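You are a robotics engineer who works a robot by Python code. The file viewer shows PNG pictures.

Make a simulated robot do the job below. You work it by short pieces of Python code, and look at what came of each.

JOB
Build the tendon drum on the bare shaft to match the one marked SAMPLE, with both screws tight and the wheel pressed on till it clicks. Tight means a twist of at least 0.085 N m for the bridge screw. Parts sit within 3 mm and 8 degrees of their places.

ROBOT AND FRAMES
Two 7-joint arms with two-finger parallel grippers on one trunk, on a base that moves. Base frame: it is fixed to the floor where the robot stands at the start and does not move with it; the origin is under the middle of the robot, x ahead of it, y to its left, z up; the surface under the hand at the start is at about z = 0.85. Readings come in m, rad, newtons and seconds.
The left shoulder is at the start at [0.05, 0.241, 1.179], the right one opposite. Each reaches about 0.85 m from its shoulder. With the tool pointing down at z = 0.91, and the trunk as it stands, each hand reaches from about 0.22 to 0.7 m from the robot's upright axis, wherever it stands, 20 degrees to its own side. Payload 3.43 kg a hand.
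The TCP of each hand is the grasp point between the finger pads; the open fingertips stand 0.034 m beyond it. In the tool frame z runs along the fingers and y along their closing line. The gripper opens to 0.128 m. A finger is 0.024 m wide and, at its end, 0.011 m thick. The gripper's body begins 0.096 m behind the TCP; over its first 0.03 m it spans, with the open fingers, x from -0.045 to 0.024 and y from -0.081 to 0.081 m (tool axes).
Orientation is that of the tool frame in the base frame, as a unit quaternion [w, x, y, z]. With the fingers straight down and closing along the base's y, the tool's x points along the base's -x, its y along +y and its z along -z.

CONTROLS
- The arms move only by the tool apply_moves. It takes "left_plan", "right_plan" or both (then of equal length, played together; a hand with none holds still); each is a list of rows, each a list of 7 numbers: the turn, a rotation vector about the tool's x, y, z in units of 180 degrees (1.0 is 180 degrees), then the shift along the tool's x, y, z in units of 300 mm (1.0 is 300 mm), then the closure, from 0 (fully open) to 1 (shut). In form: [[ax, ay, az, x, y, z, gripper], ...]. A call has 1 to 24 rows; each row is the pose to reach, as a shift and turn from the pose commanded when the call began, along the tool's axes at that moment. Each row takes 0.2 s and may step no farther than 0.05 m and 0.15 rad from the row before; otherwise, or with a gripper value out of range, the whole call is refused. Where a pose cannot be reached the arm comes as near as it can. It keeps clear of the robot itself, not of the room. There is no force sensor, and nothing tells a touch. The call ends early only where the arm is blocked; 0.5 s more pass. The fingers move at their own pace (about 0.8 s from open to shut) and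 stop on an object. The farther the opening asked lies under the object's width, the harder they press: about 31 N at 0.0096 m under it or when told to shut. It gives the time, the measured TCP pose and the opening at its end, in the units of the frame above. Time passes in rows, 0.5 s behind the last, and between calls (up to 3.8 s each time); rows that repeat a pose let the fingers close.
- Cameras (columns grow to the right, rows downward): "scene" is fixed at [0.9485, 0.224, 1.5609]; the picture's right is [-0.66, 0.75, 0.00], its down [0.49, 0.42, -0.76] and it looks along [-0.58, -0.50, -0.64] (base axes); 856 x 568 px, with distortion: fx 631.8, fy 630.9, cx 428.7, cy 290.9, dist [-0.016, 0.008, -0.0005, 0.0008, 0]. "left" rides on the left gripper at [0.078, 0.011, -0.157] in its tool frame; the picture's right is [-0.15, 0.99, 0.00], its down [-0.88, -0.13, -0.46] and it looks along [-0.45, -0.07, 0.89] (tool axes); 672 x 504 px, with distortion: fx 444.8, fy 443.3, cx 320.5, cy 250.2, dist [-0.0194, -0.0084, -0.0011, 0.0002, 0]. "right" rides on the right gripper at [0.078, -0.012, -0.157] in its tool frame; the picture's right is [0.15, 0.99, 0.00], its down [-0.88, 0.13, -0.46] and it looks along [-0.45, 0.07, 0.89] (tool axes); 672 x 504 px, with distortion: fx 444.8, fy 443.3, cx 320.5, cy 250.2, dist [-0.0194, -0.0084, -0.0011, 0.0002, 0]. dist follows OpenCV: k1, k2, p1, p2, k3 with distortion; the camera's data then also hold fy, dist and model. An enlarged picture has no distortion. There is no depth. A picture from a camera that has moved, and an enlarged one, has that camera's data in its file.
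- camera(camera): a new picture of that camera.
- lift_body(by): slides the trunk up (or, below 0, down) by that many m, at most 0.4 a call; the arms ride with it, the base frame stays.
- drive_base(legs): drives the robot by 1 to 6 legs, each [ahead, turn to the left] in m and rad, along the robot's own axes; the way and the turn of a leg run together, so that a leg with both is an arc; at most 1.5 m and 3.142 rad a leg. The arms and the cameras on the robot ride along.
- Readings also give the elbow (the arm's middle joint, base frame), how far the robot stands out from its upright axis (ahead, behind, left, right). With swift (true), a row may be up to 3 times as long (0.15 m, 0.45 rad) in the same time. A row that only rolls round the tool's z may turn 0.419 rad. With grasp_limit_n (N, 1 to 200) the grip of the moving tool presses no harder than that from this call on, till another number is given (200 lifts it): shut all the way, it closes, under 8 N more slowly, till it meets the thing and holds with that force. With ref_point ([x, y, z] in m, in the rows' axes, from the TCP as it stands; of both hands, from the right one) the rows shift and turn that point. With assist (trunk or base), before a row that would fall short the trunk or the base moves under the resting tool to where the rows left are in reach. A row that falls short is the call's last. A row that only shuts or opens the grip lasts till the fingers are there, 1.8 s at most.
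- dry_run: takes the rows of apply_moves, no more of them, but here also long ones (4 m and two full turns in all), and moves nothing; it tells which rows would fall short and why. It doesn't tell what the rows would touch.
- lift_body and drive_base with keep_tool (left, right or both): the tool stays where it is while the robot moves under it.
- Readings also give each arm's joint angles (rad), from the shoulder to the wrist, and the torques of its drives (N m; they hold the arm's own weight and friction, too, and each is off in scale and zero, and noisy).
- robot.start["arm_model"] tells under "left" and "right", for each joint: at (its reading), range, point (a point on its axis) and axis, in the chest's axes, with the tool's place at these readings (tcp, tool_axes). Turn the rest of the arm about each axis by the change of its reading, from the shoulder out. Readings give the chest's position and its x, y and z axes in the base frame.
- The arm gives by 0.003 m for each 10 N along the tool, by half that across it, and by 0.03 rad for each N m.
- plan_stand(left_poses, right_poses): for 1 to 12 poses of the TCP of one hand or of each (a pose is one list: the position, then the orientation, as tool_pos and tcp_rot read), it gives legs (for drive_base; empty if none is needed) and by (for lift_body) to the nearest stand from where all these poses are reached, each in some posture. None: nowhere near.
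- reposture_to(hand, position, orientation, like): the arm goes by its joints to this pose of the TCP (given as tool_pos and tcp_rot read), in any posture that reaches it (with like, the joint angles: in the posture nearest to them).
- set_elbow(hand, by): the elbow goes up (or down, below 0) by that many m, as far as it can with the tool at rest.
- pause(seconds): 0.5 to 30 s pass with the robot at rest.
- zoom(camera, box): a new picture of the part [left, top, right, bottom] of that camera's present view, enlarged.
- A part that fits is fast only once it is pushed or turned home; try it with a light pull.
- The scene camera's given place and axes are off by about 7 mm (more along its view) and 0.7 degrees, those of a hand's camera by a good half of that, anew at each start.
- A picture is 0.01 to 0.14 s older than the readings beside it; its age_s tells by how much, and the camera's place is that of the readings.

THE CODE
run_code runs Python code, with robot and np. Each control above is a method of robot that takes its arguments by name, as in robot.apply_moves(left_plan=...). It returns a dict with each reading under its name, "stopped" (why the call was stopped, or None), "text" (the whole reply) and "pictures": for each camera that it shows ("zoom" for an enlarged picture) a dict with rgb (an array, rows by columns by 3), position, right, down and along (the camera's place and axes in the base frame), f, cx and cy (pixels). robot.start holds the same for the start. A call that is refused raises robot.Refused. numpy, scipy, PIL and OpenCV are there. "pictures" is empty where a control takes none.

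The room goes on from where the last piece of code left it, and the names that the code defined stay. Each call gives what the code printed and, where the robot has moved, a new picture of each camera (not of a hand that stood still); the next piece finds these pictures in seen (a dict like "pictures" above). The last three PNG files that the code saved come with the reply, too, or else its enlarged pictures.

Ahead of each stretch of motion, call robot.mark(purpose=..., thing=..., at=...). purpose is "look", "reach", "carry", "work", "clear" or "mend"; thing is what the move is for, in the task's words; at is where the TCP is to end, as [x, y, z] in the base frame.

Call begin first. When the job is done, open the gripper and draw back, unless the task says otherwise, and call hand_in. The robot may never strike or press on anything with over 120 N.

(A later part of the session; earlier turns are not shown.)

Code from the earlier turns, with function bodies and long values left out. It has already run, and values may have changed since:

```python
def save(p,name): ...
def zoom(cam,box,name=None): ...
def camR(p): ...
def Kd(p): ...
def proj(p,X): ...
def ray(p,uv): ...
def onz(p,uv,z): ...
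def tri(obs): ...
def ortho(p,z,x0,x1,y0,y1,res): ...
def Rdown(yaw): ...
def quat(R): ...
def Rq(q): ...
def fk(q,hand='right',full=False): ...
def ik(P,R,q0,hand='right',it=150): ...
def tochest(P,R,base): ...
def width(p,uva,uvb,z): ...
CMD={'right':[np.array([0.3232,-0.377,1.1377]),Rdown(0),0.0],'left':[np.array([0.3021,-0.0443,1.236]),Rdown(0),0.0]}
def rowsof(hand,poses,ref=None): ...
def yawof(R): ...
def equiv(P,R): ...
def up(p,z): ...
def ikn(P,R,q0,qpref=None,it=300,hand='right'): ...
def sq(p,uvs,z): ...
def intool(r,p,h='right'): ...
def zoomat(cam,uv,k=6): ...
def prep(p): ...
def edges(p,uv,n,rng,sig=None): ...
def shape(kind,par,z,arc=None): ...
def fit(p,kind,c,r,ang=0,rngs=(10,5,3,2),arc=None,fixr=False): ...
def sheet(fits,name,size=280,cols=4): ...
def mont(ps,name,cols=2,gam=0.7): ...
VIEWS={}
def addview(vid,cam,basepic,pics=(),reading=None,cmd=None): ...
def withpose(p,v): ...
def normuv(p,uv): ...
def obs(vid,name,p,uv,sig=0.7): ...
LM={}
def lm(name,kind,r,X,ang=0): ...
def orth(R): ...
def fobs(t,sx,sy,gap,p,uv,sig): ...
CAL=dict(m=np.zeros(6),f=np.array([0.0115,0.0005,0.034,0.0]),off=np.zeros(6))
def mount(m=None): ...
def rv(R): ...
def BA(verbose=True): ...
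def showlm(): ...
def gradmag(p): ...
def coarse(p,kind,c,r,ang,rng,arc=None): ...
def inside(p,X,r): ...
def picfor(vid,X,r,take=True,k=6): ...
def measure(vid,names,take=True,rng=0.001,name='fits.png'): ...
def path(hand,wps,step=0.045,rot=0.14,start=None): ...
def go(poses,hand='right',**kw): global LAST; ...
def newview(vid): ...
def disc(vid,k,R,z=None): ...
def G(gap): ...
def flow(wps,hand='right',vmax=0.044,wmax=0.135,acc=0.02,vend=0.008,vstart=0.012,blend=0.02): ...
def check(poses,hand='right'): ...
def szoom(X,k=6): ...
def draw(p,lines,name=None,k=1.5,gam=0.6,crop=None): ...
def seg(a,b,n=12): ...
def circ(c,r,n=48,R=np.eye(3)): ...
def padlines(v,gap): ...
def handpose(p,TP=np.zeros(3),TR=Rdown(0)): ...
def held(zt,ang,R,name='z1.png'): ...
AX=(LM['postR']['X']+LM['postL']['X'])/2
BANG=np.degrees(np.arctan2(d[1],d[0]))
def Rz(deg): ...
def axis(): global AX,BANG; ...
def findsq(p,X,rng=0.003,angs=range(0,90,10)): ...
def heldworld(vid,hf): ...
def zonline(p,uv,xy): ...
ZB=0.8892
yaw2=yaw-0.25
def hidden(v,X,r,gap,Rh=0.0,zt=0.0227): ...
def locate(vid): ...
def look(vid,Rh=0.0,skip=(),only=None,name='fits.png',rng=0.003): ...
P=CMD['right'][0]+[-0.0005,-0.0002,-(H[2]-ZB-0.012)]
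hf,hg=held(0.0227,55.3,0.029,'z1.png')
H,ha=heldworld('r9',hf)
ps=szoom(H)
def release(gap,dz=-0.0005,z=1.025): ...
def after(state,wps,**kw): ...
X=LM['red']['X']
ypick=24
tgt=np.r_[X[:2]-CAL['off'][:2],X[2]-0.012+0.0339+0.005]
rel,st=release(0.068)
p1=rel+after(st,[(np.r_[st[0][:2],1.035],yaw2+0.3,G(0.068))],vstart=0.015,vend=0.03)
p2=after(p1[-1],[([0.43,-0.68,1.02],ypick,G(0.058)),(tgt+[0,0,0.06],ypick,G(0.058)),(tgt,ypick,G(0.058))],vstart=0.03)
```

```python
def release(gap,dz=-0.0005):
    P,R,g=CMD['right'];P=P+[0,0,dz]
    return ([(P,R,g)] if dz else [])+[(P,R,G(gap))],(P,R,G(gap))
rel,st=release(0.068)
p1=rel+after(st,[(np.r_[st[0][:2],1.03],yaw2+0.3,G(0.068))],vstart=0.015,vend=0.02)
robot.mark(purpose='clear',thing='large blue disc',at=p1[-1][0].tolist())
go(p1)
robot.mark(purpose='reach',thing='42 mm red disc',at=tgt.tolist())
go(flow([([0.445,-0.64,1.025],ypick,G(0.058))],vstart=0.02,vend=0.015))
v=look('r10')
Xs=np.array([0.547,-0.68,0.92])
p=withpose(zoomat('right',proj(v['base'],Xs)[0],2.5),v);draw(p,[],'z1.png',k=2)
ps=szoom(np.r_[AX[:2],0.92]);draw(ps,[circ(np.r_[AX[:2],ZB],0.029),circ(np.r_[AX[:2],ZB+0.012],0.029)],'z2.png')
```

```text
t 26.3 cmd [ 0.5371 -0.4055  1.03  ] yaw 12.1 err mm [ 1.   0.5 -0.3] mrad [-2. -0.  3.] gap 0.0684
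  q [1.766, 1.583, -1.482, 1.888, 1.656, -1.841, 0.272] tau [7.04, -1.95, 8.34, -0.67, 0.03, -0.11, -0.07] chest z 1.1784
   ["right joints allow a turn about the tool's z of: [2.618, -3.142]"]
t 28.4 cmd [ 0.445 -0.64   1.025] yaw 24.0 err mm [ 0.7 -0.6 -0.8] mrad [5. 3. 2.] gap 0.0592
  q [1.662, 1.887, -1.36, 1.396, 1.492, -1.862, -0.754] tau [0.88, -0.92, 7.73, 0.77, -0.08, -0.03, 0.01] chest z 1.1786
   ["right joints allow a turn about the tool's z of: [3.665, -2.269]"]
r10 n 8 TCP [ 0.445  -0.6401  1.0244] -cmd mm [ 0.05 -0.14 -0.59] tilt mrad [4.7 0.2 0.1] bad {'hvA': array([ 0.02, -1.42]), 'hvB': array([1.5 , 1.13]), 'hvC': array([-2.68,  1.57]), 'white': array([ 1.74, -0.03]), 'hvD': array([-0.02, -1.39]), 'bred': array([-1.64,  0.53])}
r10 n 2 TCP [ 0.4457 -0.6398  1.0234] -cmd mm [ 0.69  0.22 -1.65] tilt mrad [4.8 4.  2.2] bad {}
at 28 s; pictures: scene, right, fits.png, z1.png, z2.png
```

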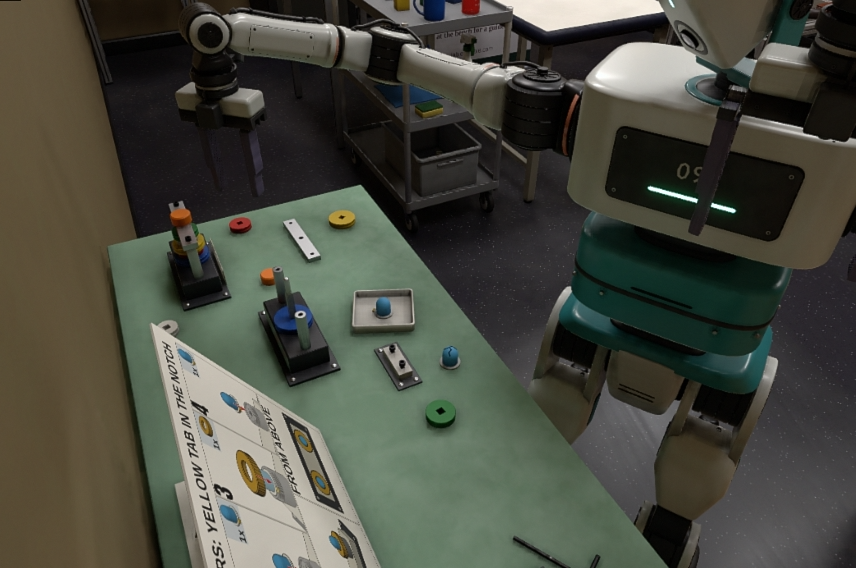

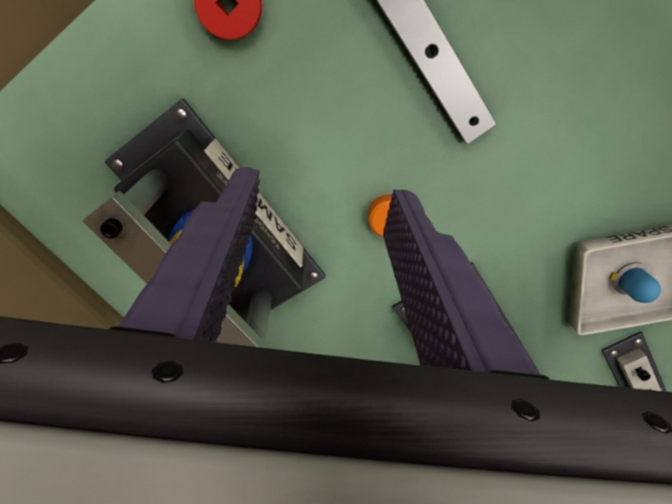

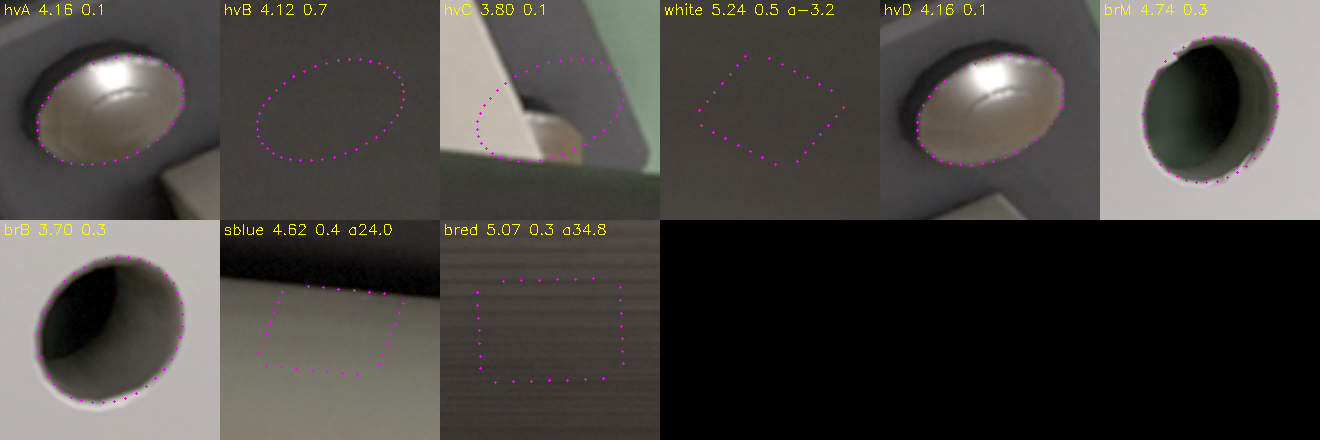

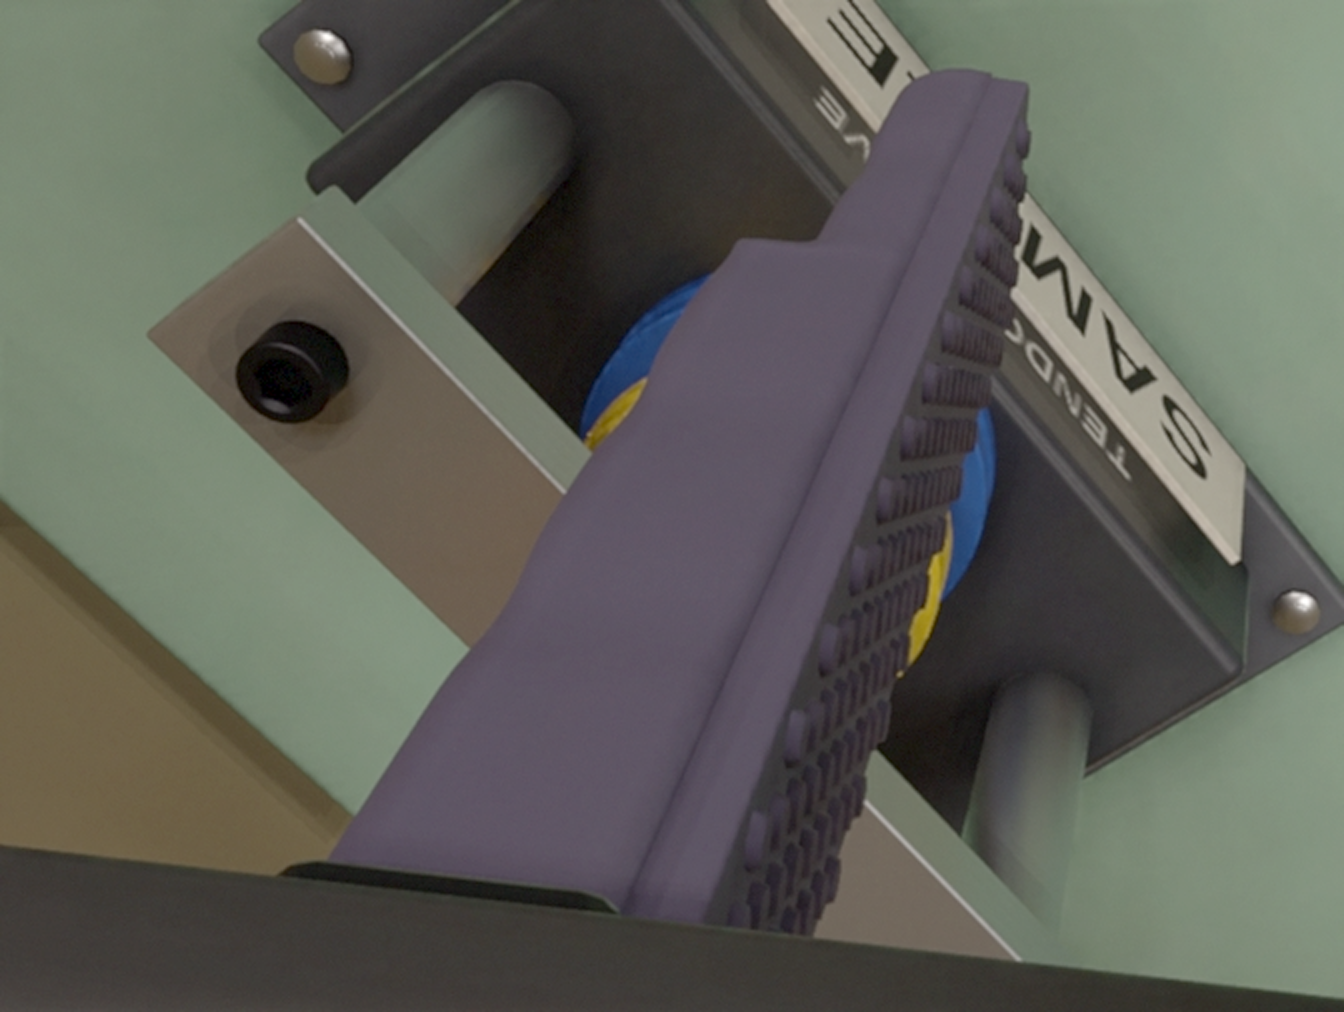

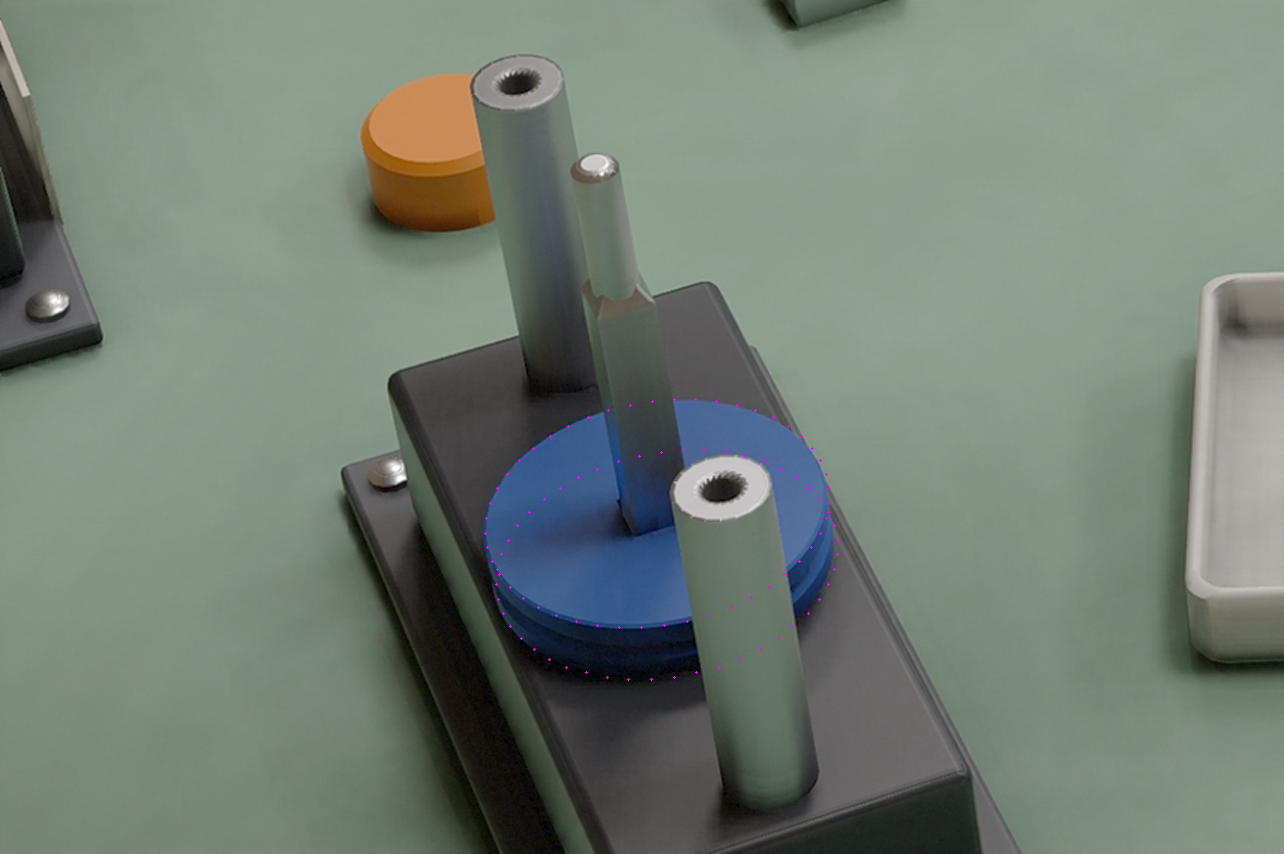

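```python
_hid=hidden
def hidden(v,X,r,gap,Rh=0.0,zt=0.0227):
    uv=proj(v['base'],circ(X,r*1.2,8))
    return bool((uv[:,1]>312+uv[:,0]*0.108).any()) or _hid(v,X,r,gap,Rh,zt)
measure('r10',['hvA','hvD']);locate('r10')
pl=flow([([0.42,-0.705,0.99],ypick,G(0.058)),(tgt+[0,0,0.05],ypick,G(0.058)),(tgt,ypick,G(0.058))])
robot.mark(purpose='reach',thing='42 mm red disc',at=tgt.tolist())
go(pl)
v=look('r11',rng=0.004)
```

```text
r10 n 4 TCP [ 0.4457 -0.6396  1.0231] -cmd mm [ 0.7   0.42 -1.92] tilt mrad [4.2 4.1 2.3] bad {}
t 30.3 cmd [ 0.4049 -0.7365  0.8881] yaw 24.0 err mm [ 0.7 -0.4  0.3] mrad [0. 0. 2.] gap 0.0592
  q [1.616, 1.841, -1.806, 0.967, 1.672, -1.405, -1.131] tau [0.56, -0.23, 7.06, -0.43, -0.03, -0.04, -0.01] chest z 1.1786
   ["right joints allow a turn about the tool's z of: [4.014, -1.745]"]
r11 n 4 TCP [ 0.4057 -0.7375  0.8883] -cmd mm [ 0.81 -0.91  0.24] tilt mrad [ 2.4  0.8 -1.7] bad {'brA': array([-0.03,  0.52])}
r11 n 3 TCP [ 0.4056 -0.7375  0.8885] -cmd mm [ 0.72 -0.95  0.4 ] tilt mrad [ 1.7  0.3 -1.7] bad {'brM': array([-0.06,  0.26])}
at 30 s; pictures: scene, right, fits.png
```

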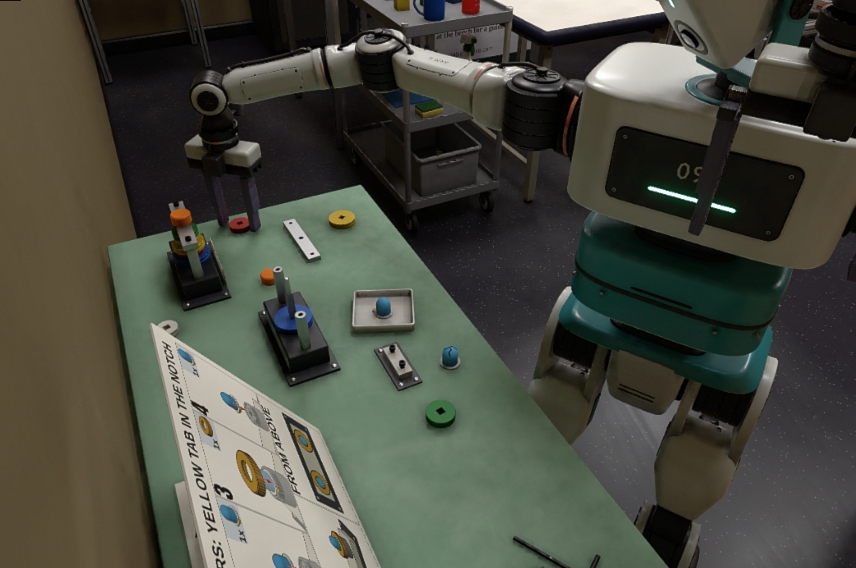

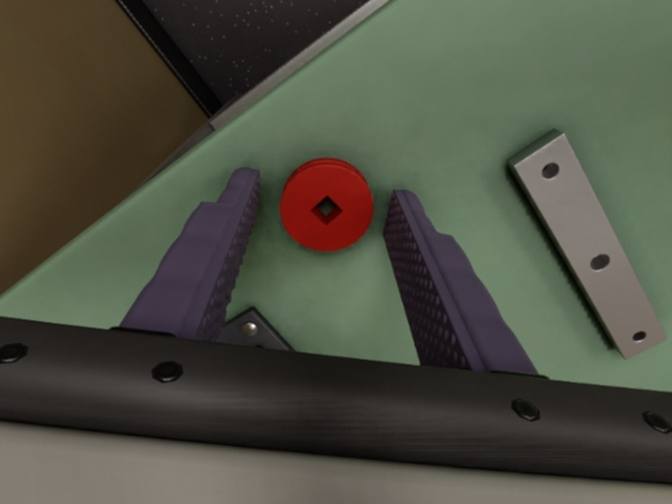

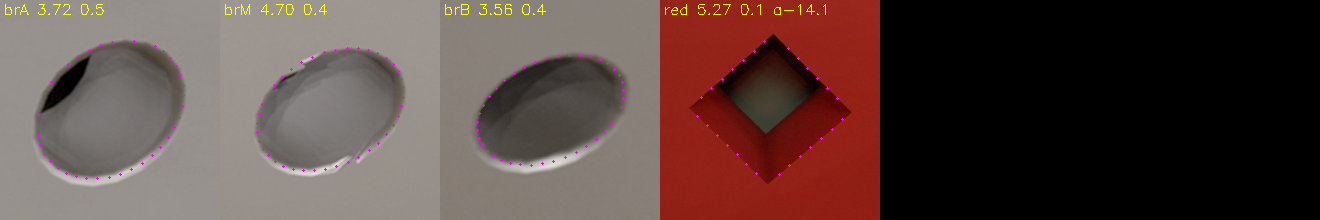

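```python
def gripdisc(vid,k,R,thing):
    v=VIEWS[vid];X=v['fit'][k]['c'];X=onz(withpose(v['fit'][k]['p'],v),v['fit'][k]['uv'],LM[k]['X'][2])
    g=disc(vid,k,R);print('disc',X,'rim r',g['r'],'in tool',v['TR'].T@(X-v['TP']))
    want=np.r_[X[:2],X[2]-0.012+0.0339+0.001]
    P=CMD['right'][0]+(want-v['TP']);Rr=CMD['right'][1]
    robot.mark(purpose='reach',thing=thing,at=P.tolist())
    go([(P,Rr,G(2*R+0.010)),(P,Rr,1.0)])
    LM[k]['on']=False
    return held(0.0229,np.degrees(LM[k]['ang']-yawof(Rr))%90,R)
hf,hg=gripdisc('r11','red',0.021,'42 mm red disc')
```

```text
disc [ 0.4055 -0.7358  0.8612] rim r 0.020968492429497814 in tool [-0.0006  0.0015  0.0273]
t 31.5 cmd [ 0.4048 -0.7349  0.8837] yaw 24.0 err mm [ 0.7 -0.5  0. ] mrad [ 0. -2.  0.] gap 0.0405
  q [1.614, 1.845, -1.82, 0.977, 1.681, -1.391, -1.126] tau [0.6, -0.78, 6.72, -0.86, -0.06, -0.03, -0.05] chest z 1.1786
   ["right joints allow a turn about the tool's z of: [4.014, -1.745]"]
held hole [ -0.0622  -0.0351 -22.9   ] r 5.274 ang 51.86 rim [ -0.3327  -0.1141 -22.9   ] 20.937
at 32 s; pictures: scene, right, z1.png
```

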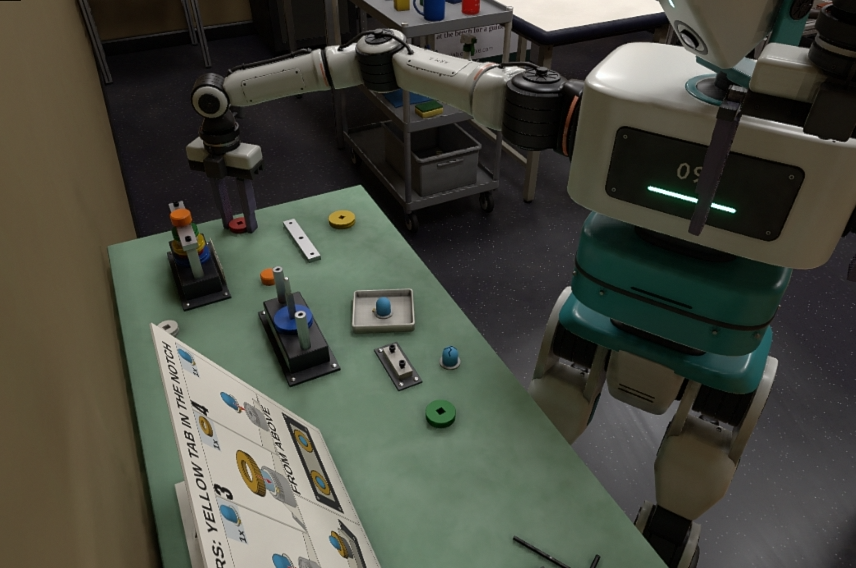

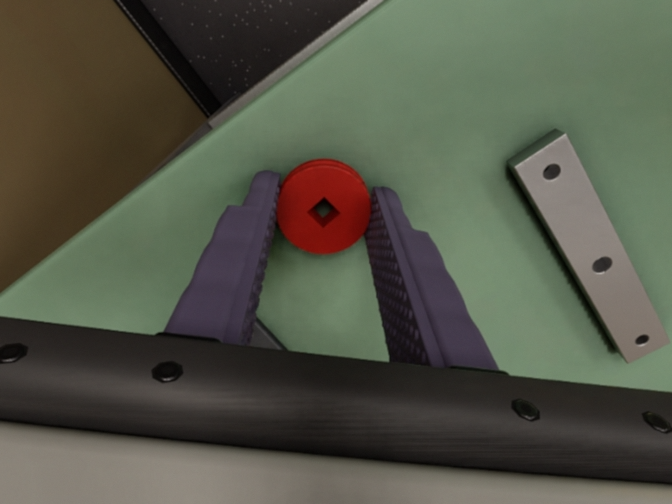

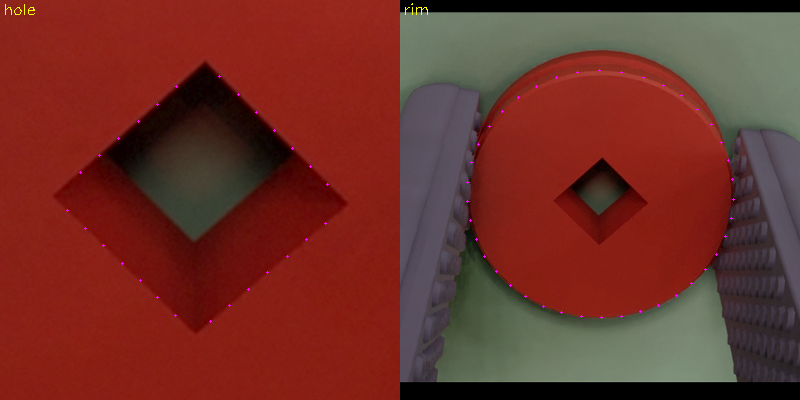

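```python
OFFS=np.array([0.001,0.0008,-0.0009])
def overshaft(hf):
    yaw=(BANG-np.degrees(hf['ang']))%90
    if yaw>85: yaw-=90
    return np.r_[AX[:2],LM['tip']['X'][2]+0.004+0.012]-Rz(yaw)@hf['c']-OFFS,yaw
tgt,yaw=overshaft(hf);print(tgt,yaw);P=CMD['right'][0]
pl=flow([(P+[0,0.003,0.035],24,1),([0.475,-0.555,1.025],19,1),(np.r_[tgt[:2],1.03],yaw,1),(tgt,yaw,1)],vmax=0.036,acc=0.012,blend=0.022)
print(len(pl),check(pl))
robot.mark(purpose='carry',thing='42 mm red disc',at=tgt.tolist())
go(pl)
def overlook(vid,R,zt=0.0229):
    global hf,hg,H,ha
    v=look(vid,R,skip=['hvC','rvB'])
    hf,hg=held(zt,np.degrees(hf['ang']),R)
    H,ha=heldworld(vid,hf);print('hole',H,round(ha,2),'off mm',(H-AX)*1000,'turn',round((ha-BANG+45)%90-45,2))
overlook('r12',0.021)
```

```text
[ 0.5374 -0.4054  1.0169] 15.505723272103346
15 every row is in reach
t 34.9 cmd [ 0.5374 -0.4054  1.0169] yaw 15.5 err mm [ 0.8 -1.  -1.5] mrad [ 0.  0. -2.] gap 0.0405
  q [1.553, 1.593, -1.307, 1.895, 1.649, -1.805, 0.213] tau [6.47, 0.42, 7.85, -0.25, 0.0, 0.04, -0.05] chest z 1.1767
   ["right joints allow a turn about the tool's z of: [2.793, -3.142]"]
r12 n 12 TCP [ 0.5381 -0.4048  1.0155] -cmd mm [ 0.65  0.6  -1.43] tilt mrad [-2.7  0.7 -2.3] bad {}
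held hole [ -0.0091  -0.0427 -22.9   ] r 5.274 ang 51.79 rim [ -0.2901  -0.0807 -22.9   ] 20.924
hole [ 0.5381 -0.4049  0.9926] 67.17 off mm [-0.3158 -0.2546 39.3804] turn -0.19
at 35 s; pictures: scene, right, fits.png, z1.png
```

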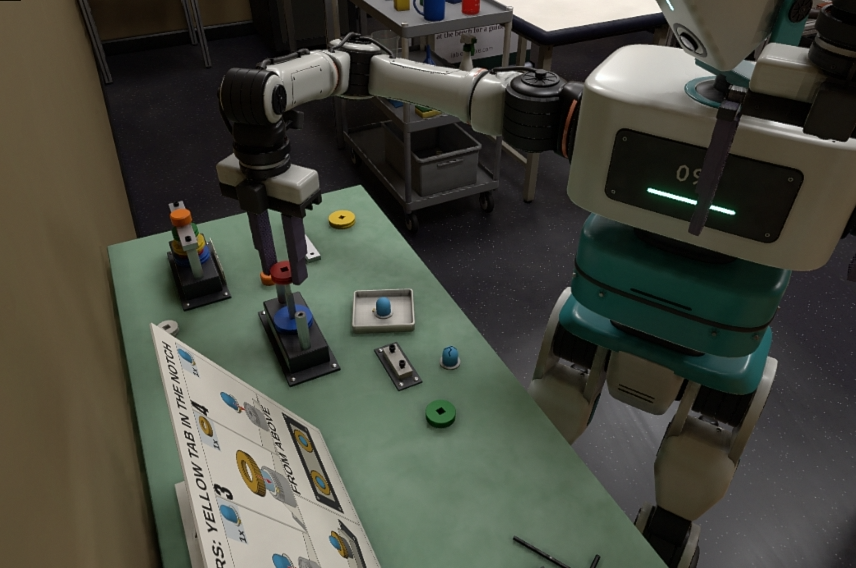

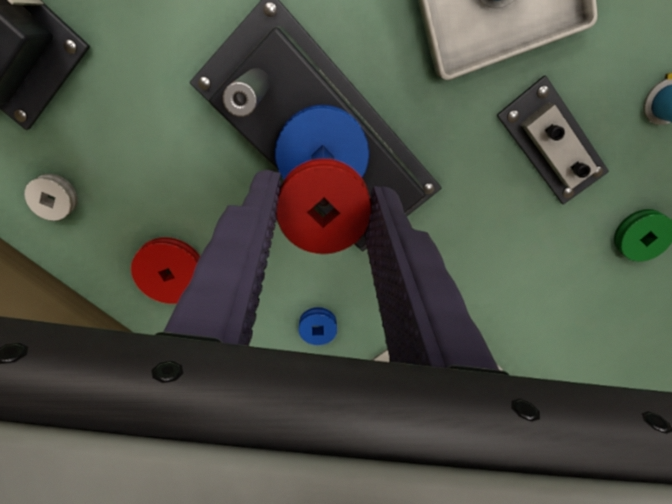

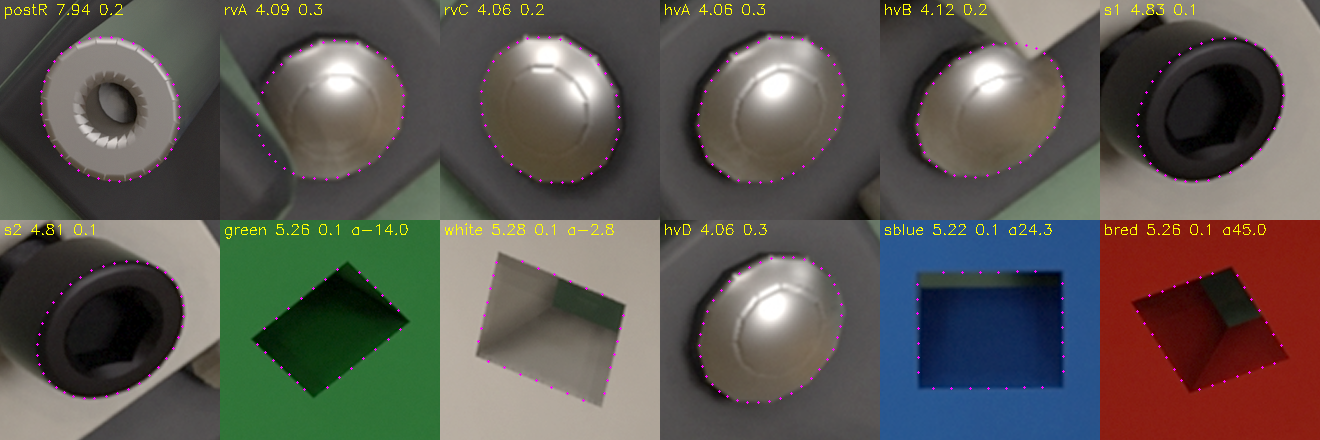

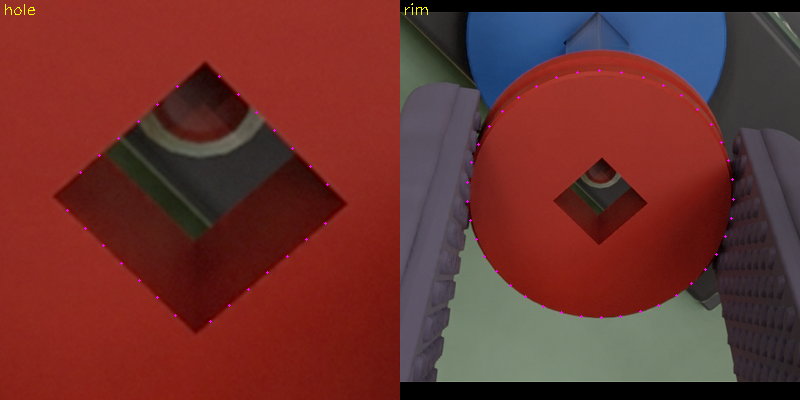

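```python
def slide(n,thing,bias=(0.0003,0.0)):
    P0,R,g=CMD['right'];ztop=ZB+0.012*n-0.0003
    d=np.r_[(AX-H)[:2]-bias,0];R=Rz(-((ha-BANG+45)%90-45))@R
    zs=[H[2]-0.003,H[2]-0.011,0.974,0.967,0.962,0.958]
    m=max(1,int(np.ceil((0.958-ztop-0.004)/0.012)))
    zs+=list(np.linspace(0.958,ztop+0.004,m+1)[1:])+[ztop]
    poses=[(P0+d+[0,0,z-H[2]],R,g) for z in zs]
    robot.mark(purpose='carry',thing=thing,at=poses[-1][0].tolist())
    go(poses)
def seatcheck(n,R):
    g=fit(handpose(zoom('right',[235,145,411,277])),'c',hg['c'],R,rngs=(8,4,2));print('rim in hand',g['c']*1000,g['r']*1000)
    ps=szoom(np.r_[AX[:2],0.92]);draw(ps,[circ(np.r_[AX[:2],ZB+0.012*n],R)],'z2.png')
slide(2,'42 mm red disc');seatcheck(2,0.021)
```

```text
t 37.5 cmd [ 0.5374 -0.4052  0.9372] yaw 15.7 err mm [ 1.1 -1.2 -0.5] mrad [-0.  2.  3.] gap 0.0405
  q [1.403, 1.623, -1.419, 1.925, 1.573, -1.553, 0.197] tau [5.92, 1.3, 8.0, -0.2, -0.07, -0.03, -0.02] chest z 1.1767
   ["right joints allow a turn about the tool's z of: [2.793, -3.142]"]
rim in hand [ -0.2103  -0.0953 -22.9   ] 20.98323422873583
at 37 s; pictures: scene, right, z2.png
```

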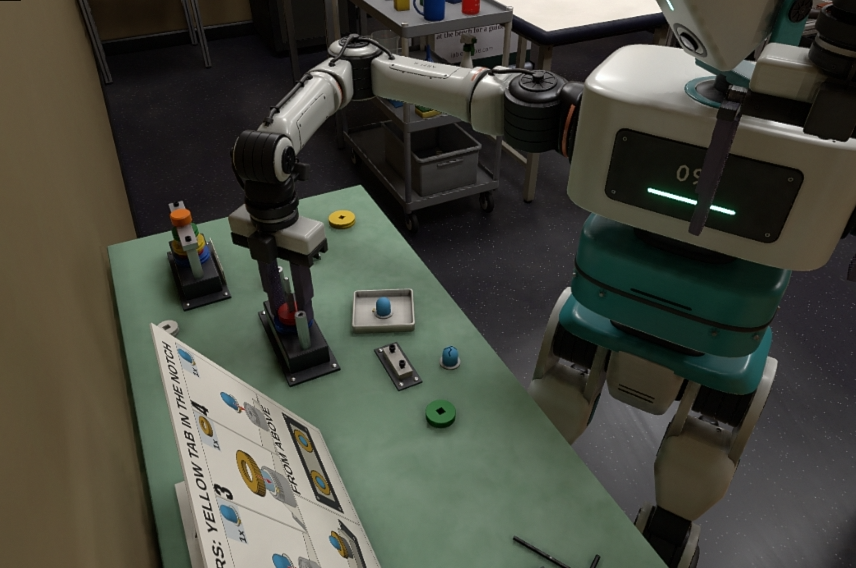

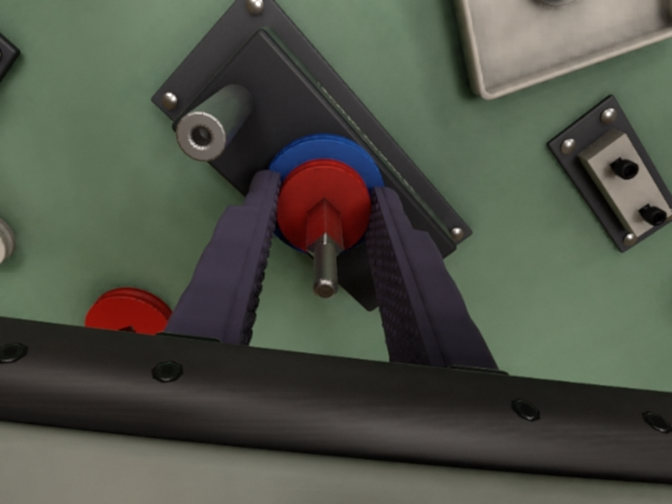

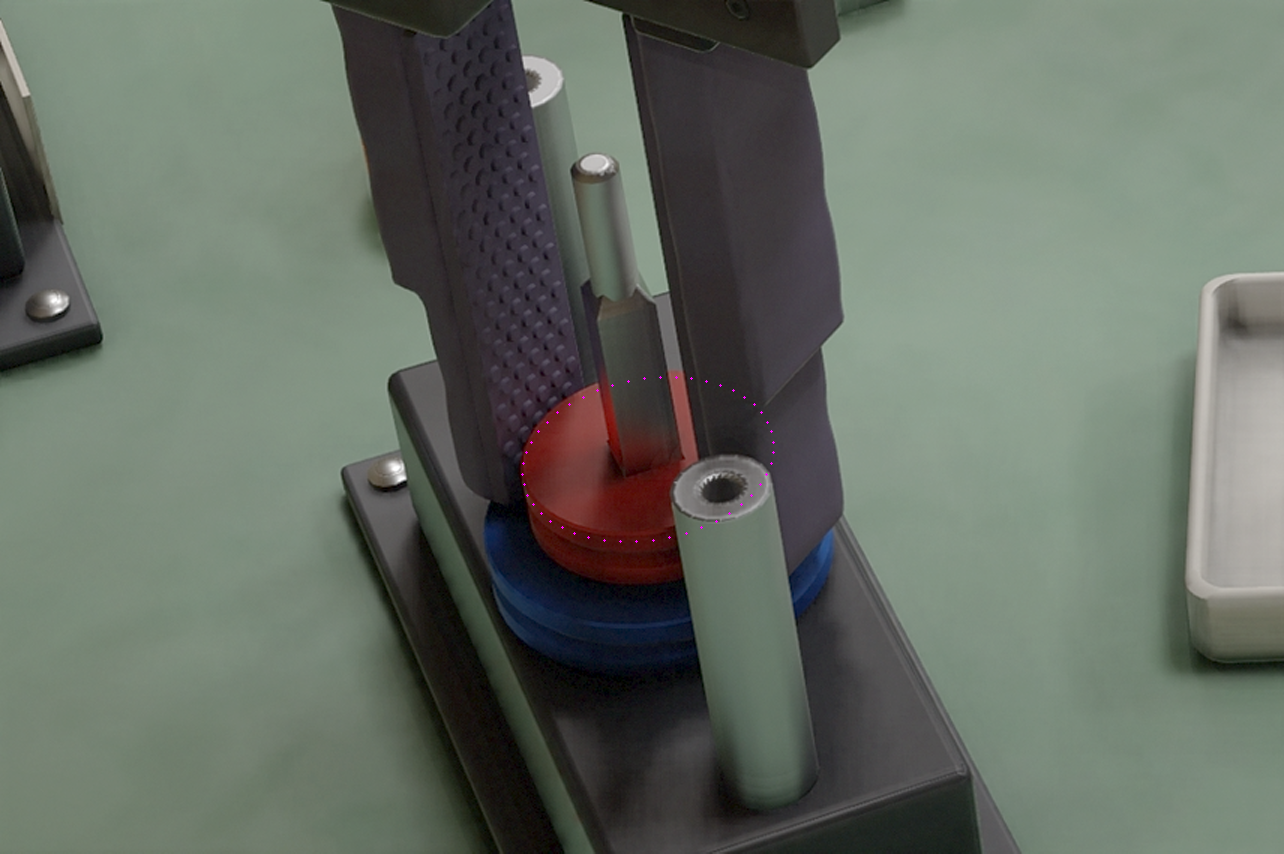

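```python
def leave(gap,thing,dz=-0.0005,z=1.028):
    rel,st=release(gap,dz)
    p1=rel+after(st,[(np.r_[st[0][:2],z],st[1],G(gap))],vstart=0.015,vend=0.02)
    robot.mark(purpose='clear',thing=thing,at=p1[-1][0].tolist());go(p1)
leave(0.054,'42 mm red disc',dz=-0.0003)
X=LM['yellow']['X'];ypick=51
tgt=np.r_[X[:2]-[0.0007,-0.0005],X[2]-0.012+0.0339+0.0045]
pl=flow([([0.42,-0.50,1.028],28,G(0.066)),(tgt+[0,0,0.05],ypick,G(0.066)),(tgt,ypick,G(0.066))],vstart=0.02)
c=check(pl);print(len(pl),c)
if 'every row' in c:
    robot.mark(purpose='reach',thing='yellow disc',at=tgt.tolist());go(pl)
    v=look('r13',rng=0.004)
    ps=szoom(np.r_[AX[:2],0.92]);draw(ps,[circ(np.r_[AX[:2],ZB+0.024],0.021),circ(np.r_[AX[:2],ZB+0.012],0.029)],'z2.png')
```

```text
t 39.6 cmd [ 0.5374 -0.4052  1.028 ] yaw 15.7 err mm [-0.3  0.9  1.8] mrad [0. 0. 3.] gap 0.0534
  q [1.518, 1.583, -1.229, 1.888, 1.663, -1.845, 0.211] tau [6.2, 0.23, 7.53, -0.74, -0.06, -0.04, -0.02] chest z 1.1767
   ["right joints allow a turn about the tool's z of: [2.793, -3.142]"]
12 every row is in reach
t 42.3 cmd [ 0.2591 -0.6001  0.8876] yaw 51.0 err mm [ 0.9 -1.9 -0.5] mrad [ 4. -3. -1.] gap 0.0656
  q [1.576, 2.519, -1.737, 1.887, 1.518, -1.417, -1.346] tau [-6.11, 0.23, 8.5, 0.36, -0.08, 0.02, -0.03] chest z 1.1749
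   ["right joints allow a turn about the tool's z of: [4.363, -1.571]"]
r13 n 2 TCP [ 0.2596 -0.6015  0.8862] -cmd mm [ 0.56 -1.4  -1.39] tilt mrad [ 1.9 -2.9  8.2] bad {}
at 42 s; pictures: scene, right, fits.png, z2.png
```

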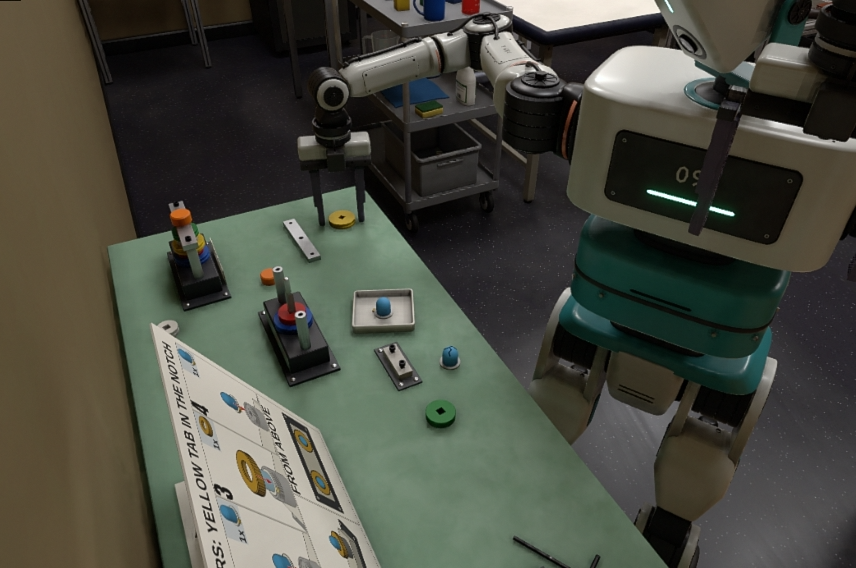

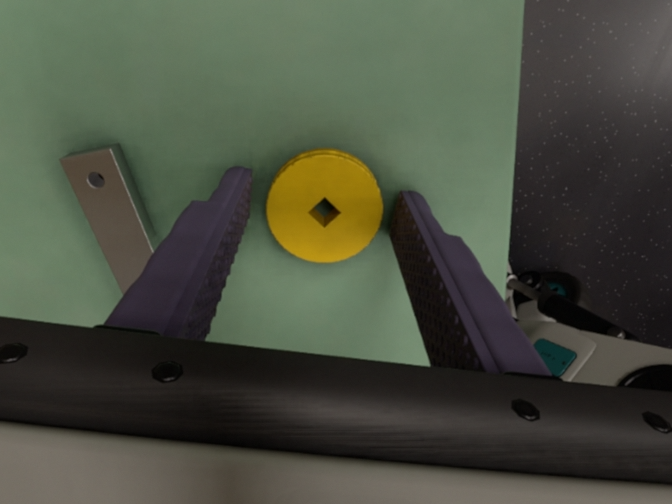

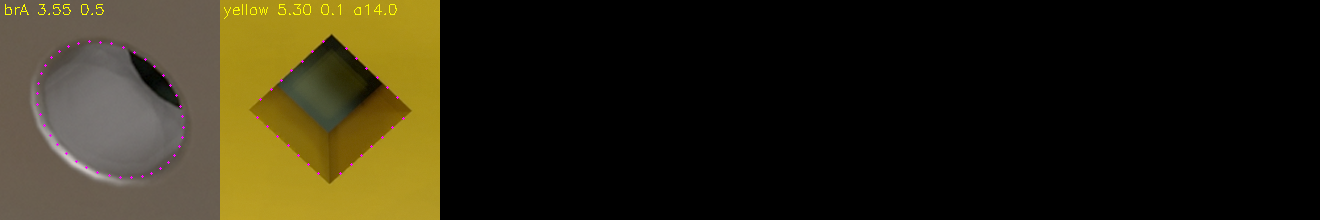

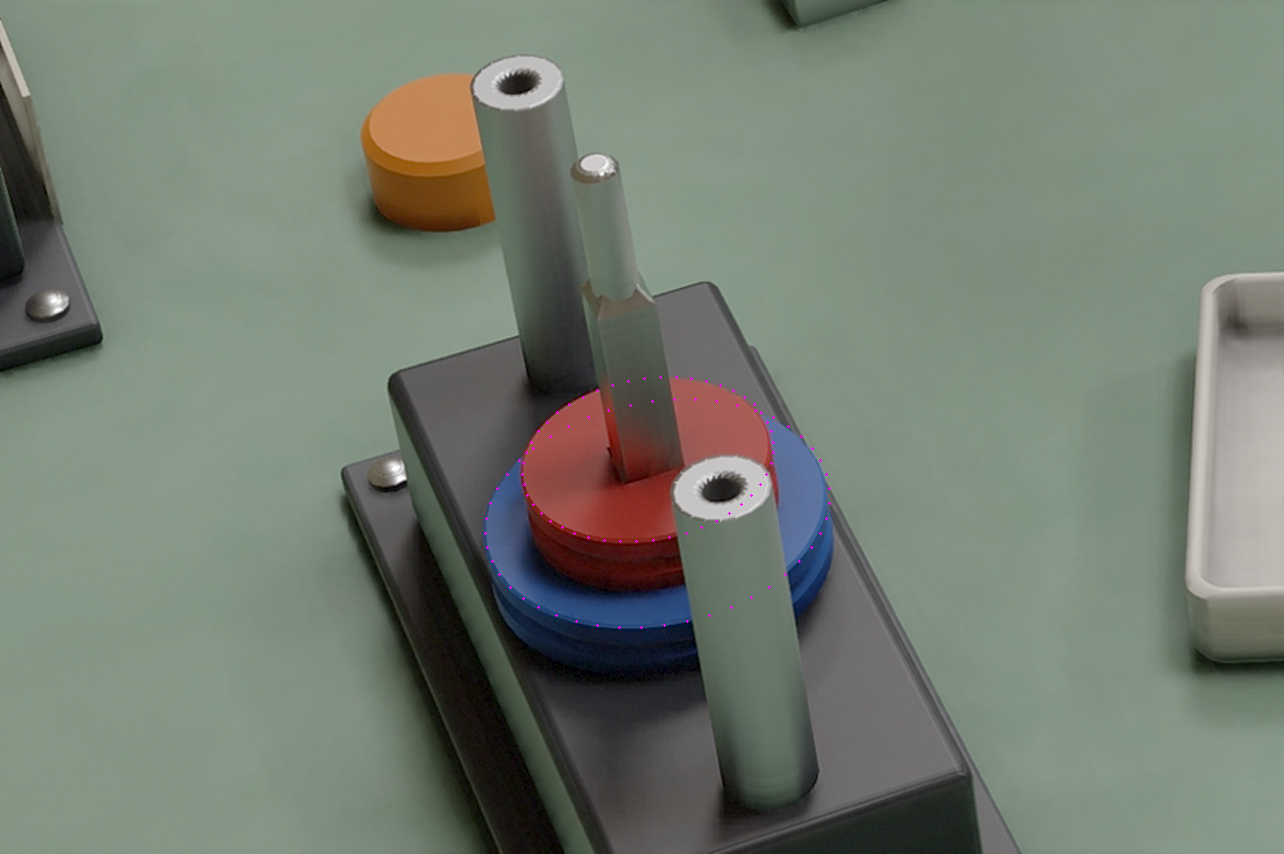

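```python
hf,hg=gripdisc('r13','yellow',0.026,'yellow disc')
```

```text
Traceback (most recent call last):
  File "code38", line 4, in gripdisc
    g=disc(vid,k,R);print('disc',X,'rim r',g['r'],'in tool',v['TR'].T@(X-v['TP']))
  File "code20", line 14, in disc
    p=picfor(vid,X,R,True,k=4);f=fit(p,'c',X,R,rngs=(5,3,2));return f
                                 ~~~^^^^^^^^^^^^^^^^^^^^^^^^
  File "code13", line 45, in fit
    P,T=shape(kind,par,z,arc);uv=proj(p,P);t=proj(p,P+T*1e-4)-uv;t/=np.linalg.norm(t,axis=1,keepdims=True);n=np.c_[t[:,1],-t[:,0]]
                                 ~~~~^^^^^
  File "code3", line 9, in proj
    X=np.atleast_2d(np.array(X,float)); Y=(X-p['position'])@camR(p).T
                                             ~^^^^^^^^^^^^
TypeError: 'NoneType' object is not subscriptable
at 42 s; pictures: 209_zoom.png
```

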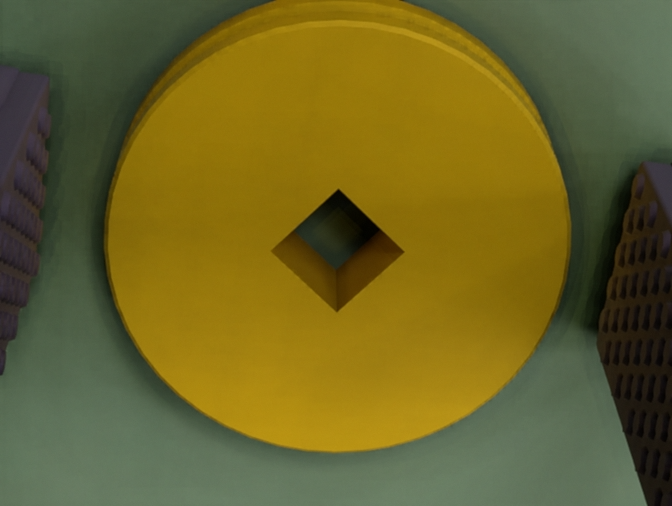

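```python
def disc(vid,k,R,z=None):
    X=LM[k]['X'].copy();p=picfor(vid,X,R,True,k=3);return fit(p,'c',X,R,rngs=(5,3,2))
hf,hg=gripdisc('r13','yellow',0.026,'yellow disc')
```

```text
disc [ 0.2598 -0.6005  0.8612] rim r 0.025830772979178098 in tool [-0.0008  0.0005  0.025 ]
t 43.6 cmd [ 0.2592 -0.5991  0.8855] yaw 51.0 err mm [1.6 0.  0. ] mrad [ 4. -3. -1.] gap 0.0502
  q [1.578, 2.52, -1.744, 1.894, 1.515, -1.412, -1.34] tau [-6.27, -0.2, 8.2, 0.21, 0.01, 0.0, -0.05] chest z 1.1749
   ["right joints allow a turn about the tool's z of: [4.363, -1.571]"]
held hole [ -1.0769  -0.1162 -22.9   ] r 5.237 ang 53.06 rim [ -1.3616  -0.1326 -22.9   ] 25.787
at 44 s; pictures: scene, right, z1.png
```

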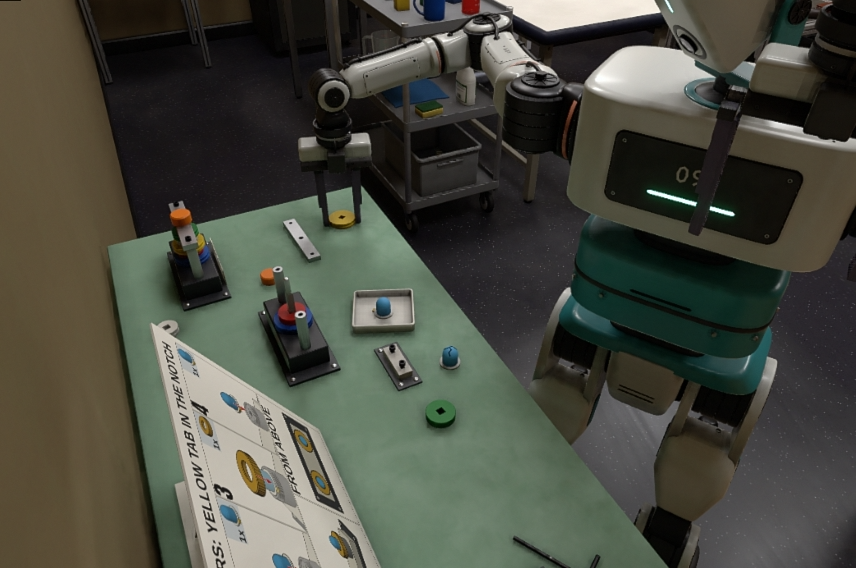

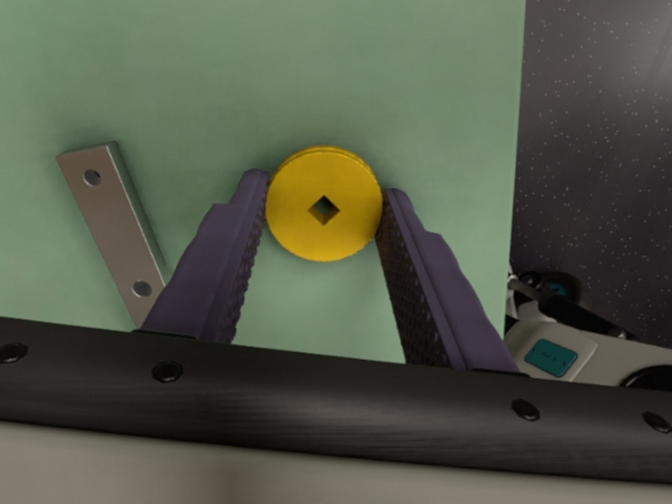

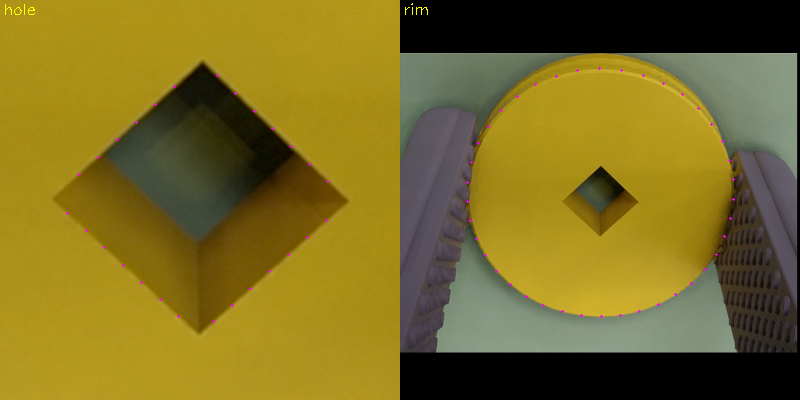

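```python
hf,hg=held(0.024,53,0.026,None)
OFFS=np.array([0.0008,0.0007,-0.0012])
tgt,yaw=overshaft(hf);print(tgt,yaw);P=CMD['right'][0]
pl=flow([(P+[0.003,0.002,0.035],50,1),([0.42,-0.485,1.025],28,1),(np.r_[tgt[:2],1.03],yaw,1),(tgt,yaw,1)],vmax=0.036,acc=0.012,blend=0.022)
c=check(pl);print(len(pl),c)
if 'every row' in c:
    robot.mark(purpose='carry',thing='yellow disc',at=tgt.tolist());go(pl)
    overlook('r14',0.026,0.024)
```

```text
held hole [ -0.6251  -0.0366 -24.    ] r 5.269 ang 53.06 rim [ -0.9107  -0.055  -24.    ] 25.944
[ 0.5382 -0.4052  1.0183] 14.301099706999167
15 every row is in reach
t 47.1 cmd [ 0.5382 -0.4052  1.0183] yaw 14.3 err mm [ 0.3  1.  -0.1] mrad [-1. -6.  1.] gap 0.0502
  q [1.393, 1.599, -1.154, 1.899, 1.651, -1.789, 0.23] tau [6.53, 1.25, 7.99, -0.84, 0.0, -0.06, -0.05] chest z 1.1787
   ["right joints allow a turn about the tool's z of: [2.618, -3.142]"]
r14 n 11 TCP [ 0.5383 -0.4045  1.0175] -cmd mm [ 0.14  0.7  -0.86] tilt mrad [-1.5 -4.5  0.8] bad {}
held hole [ -0.6106  -0.0367 -24.    ] r 5.272 ang 53.03 rim [ -0.879   -0.0629 -24.    ] 25.945
hole [ 0.5378 -0.4047  0.9935] 67.37 off mm [-0.5407 -0.0324 40.2474] turn 0.01
at 47 s; pictures: scene, right, fits.png, z1.png
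```

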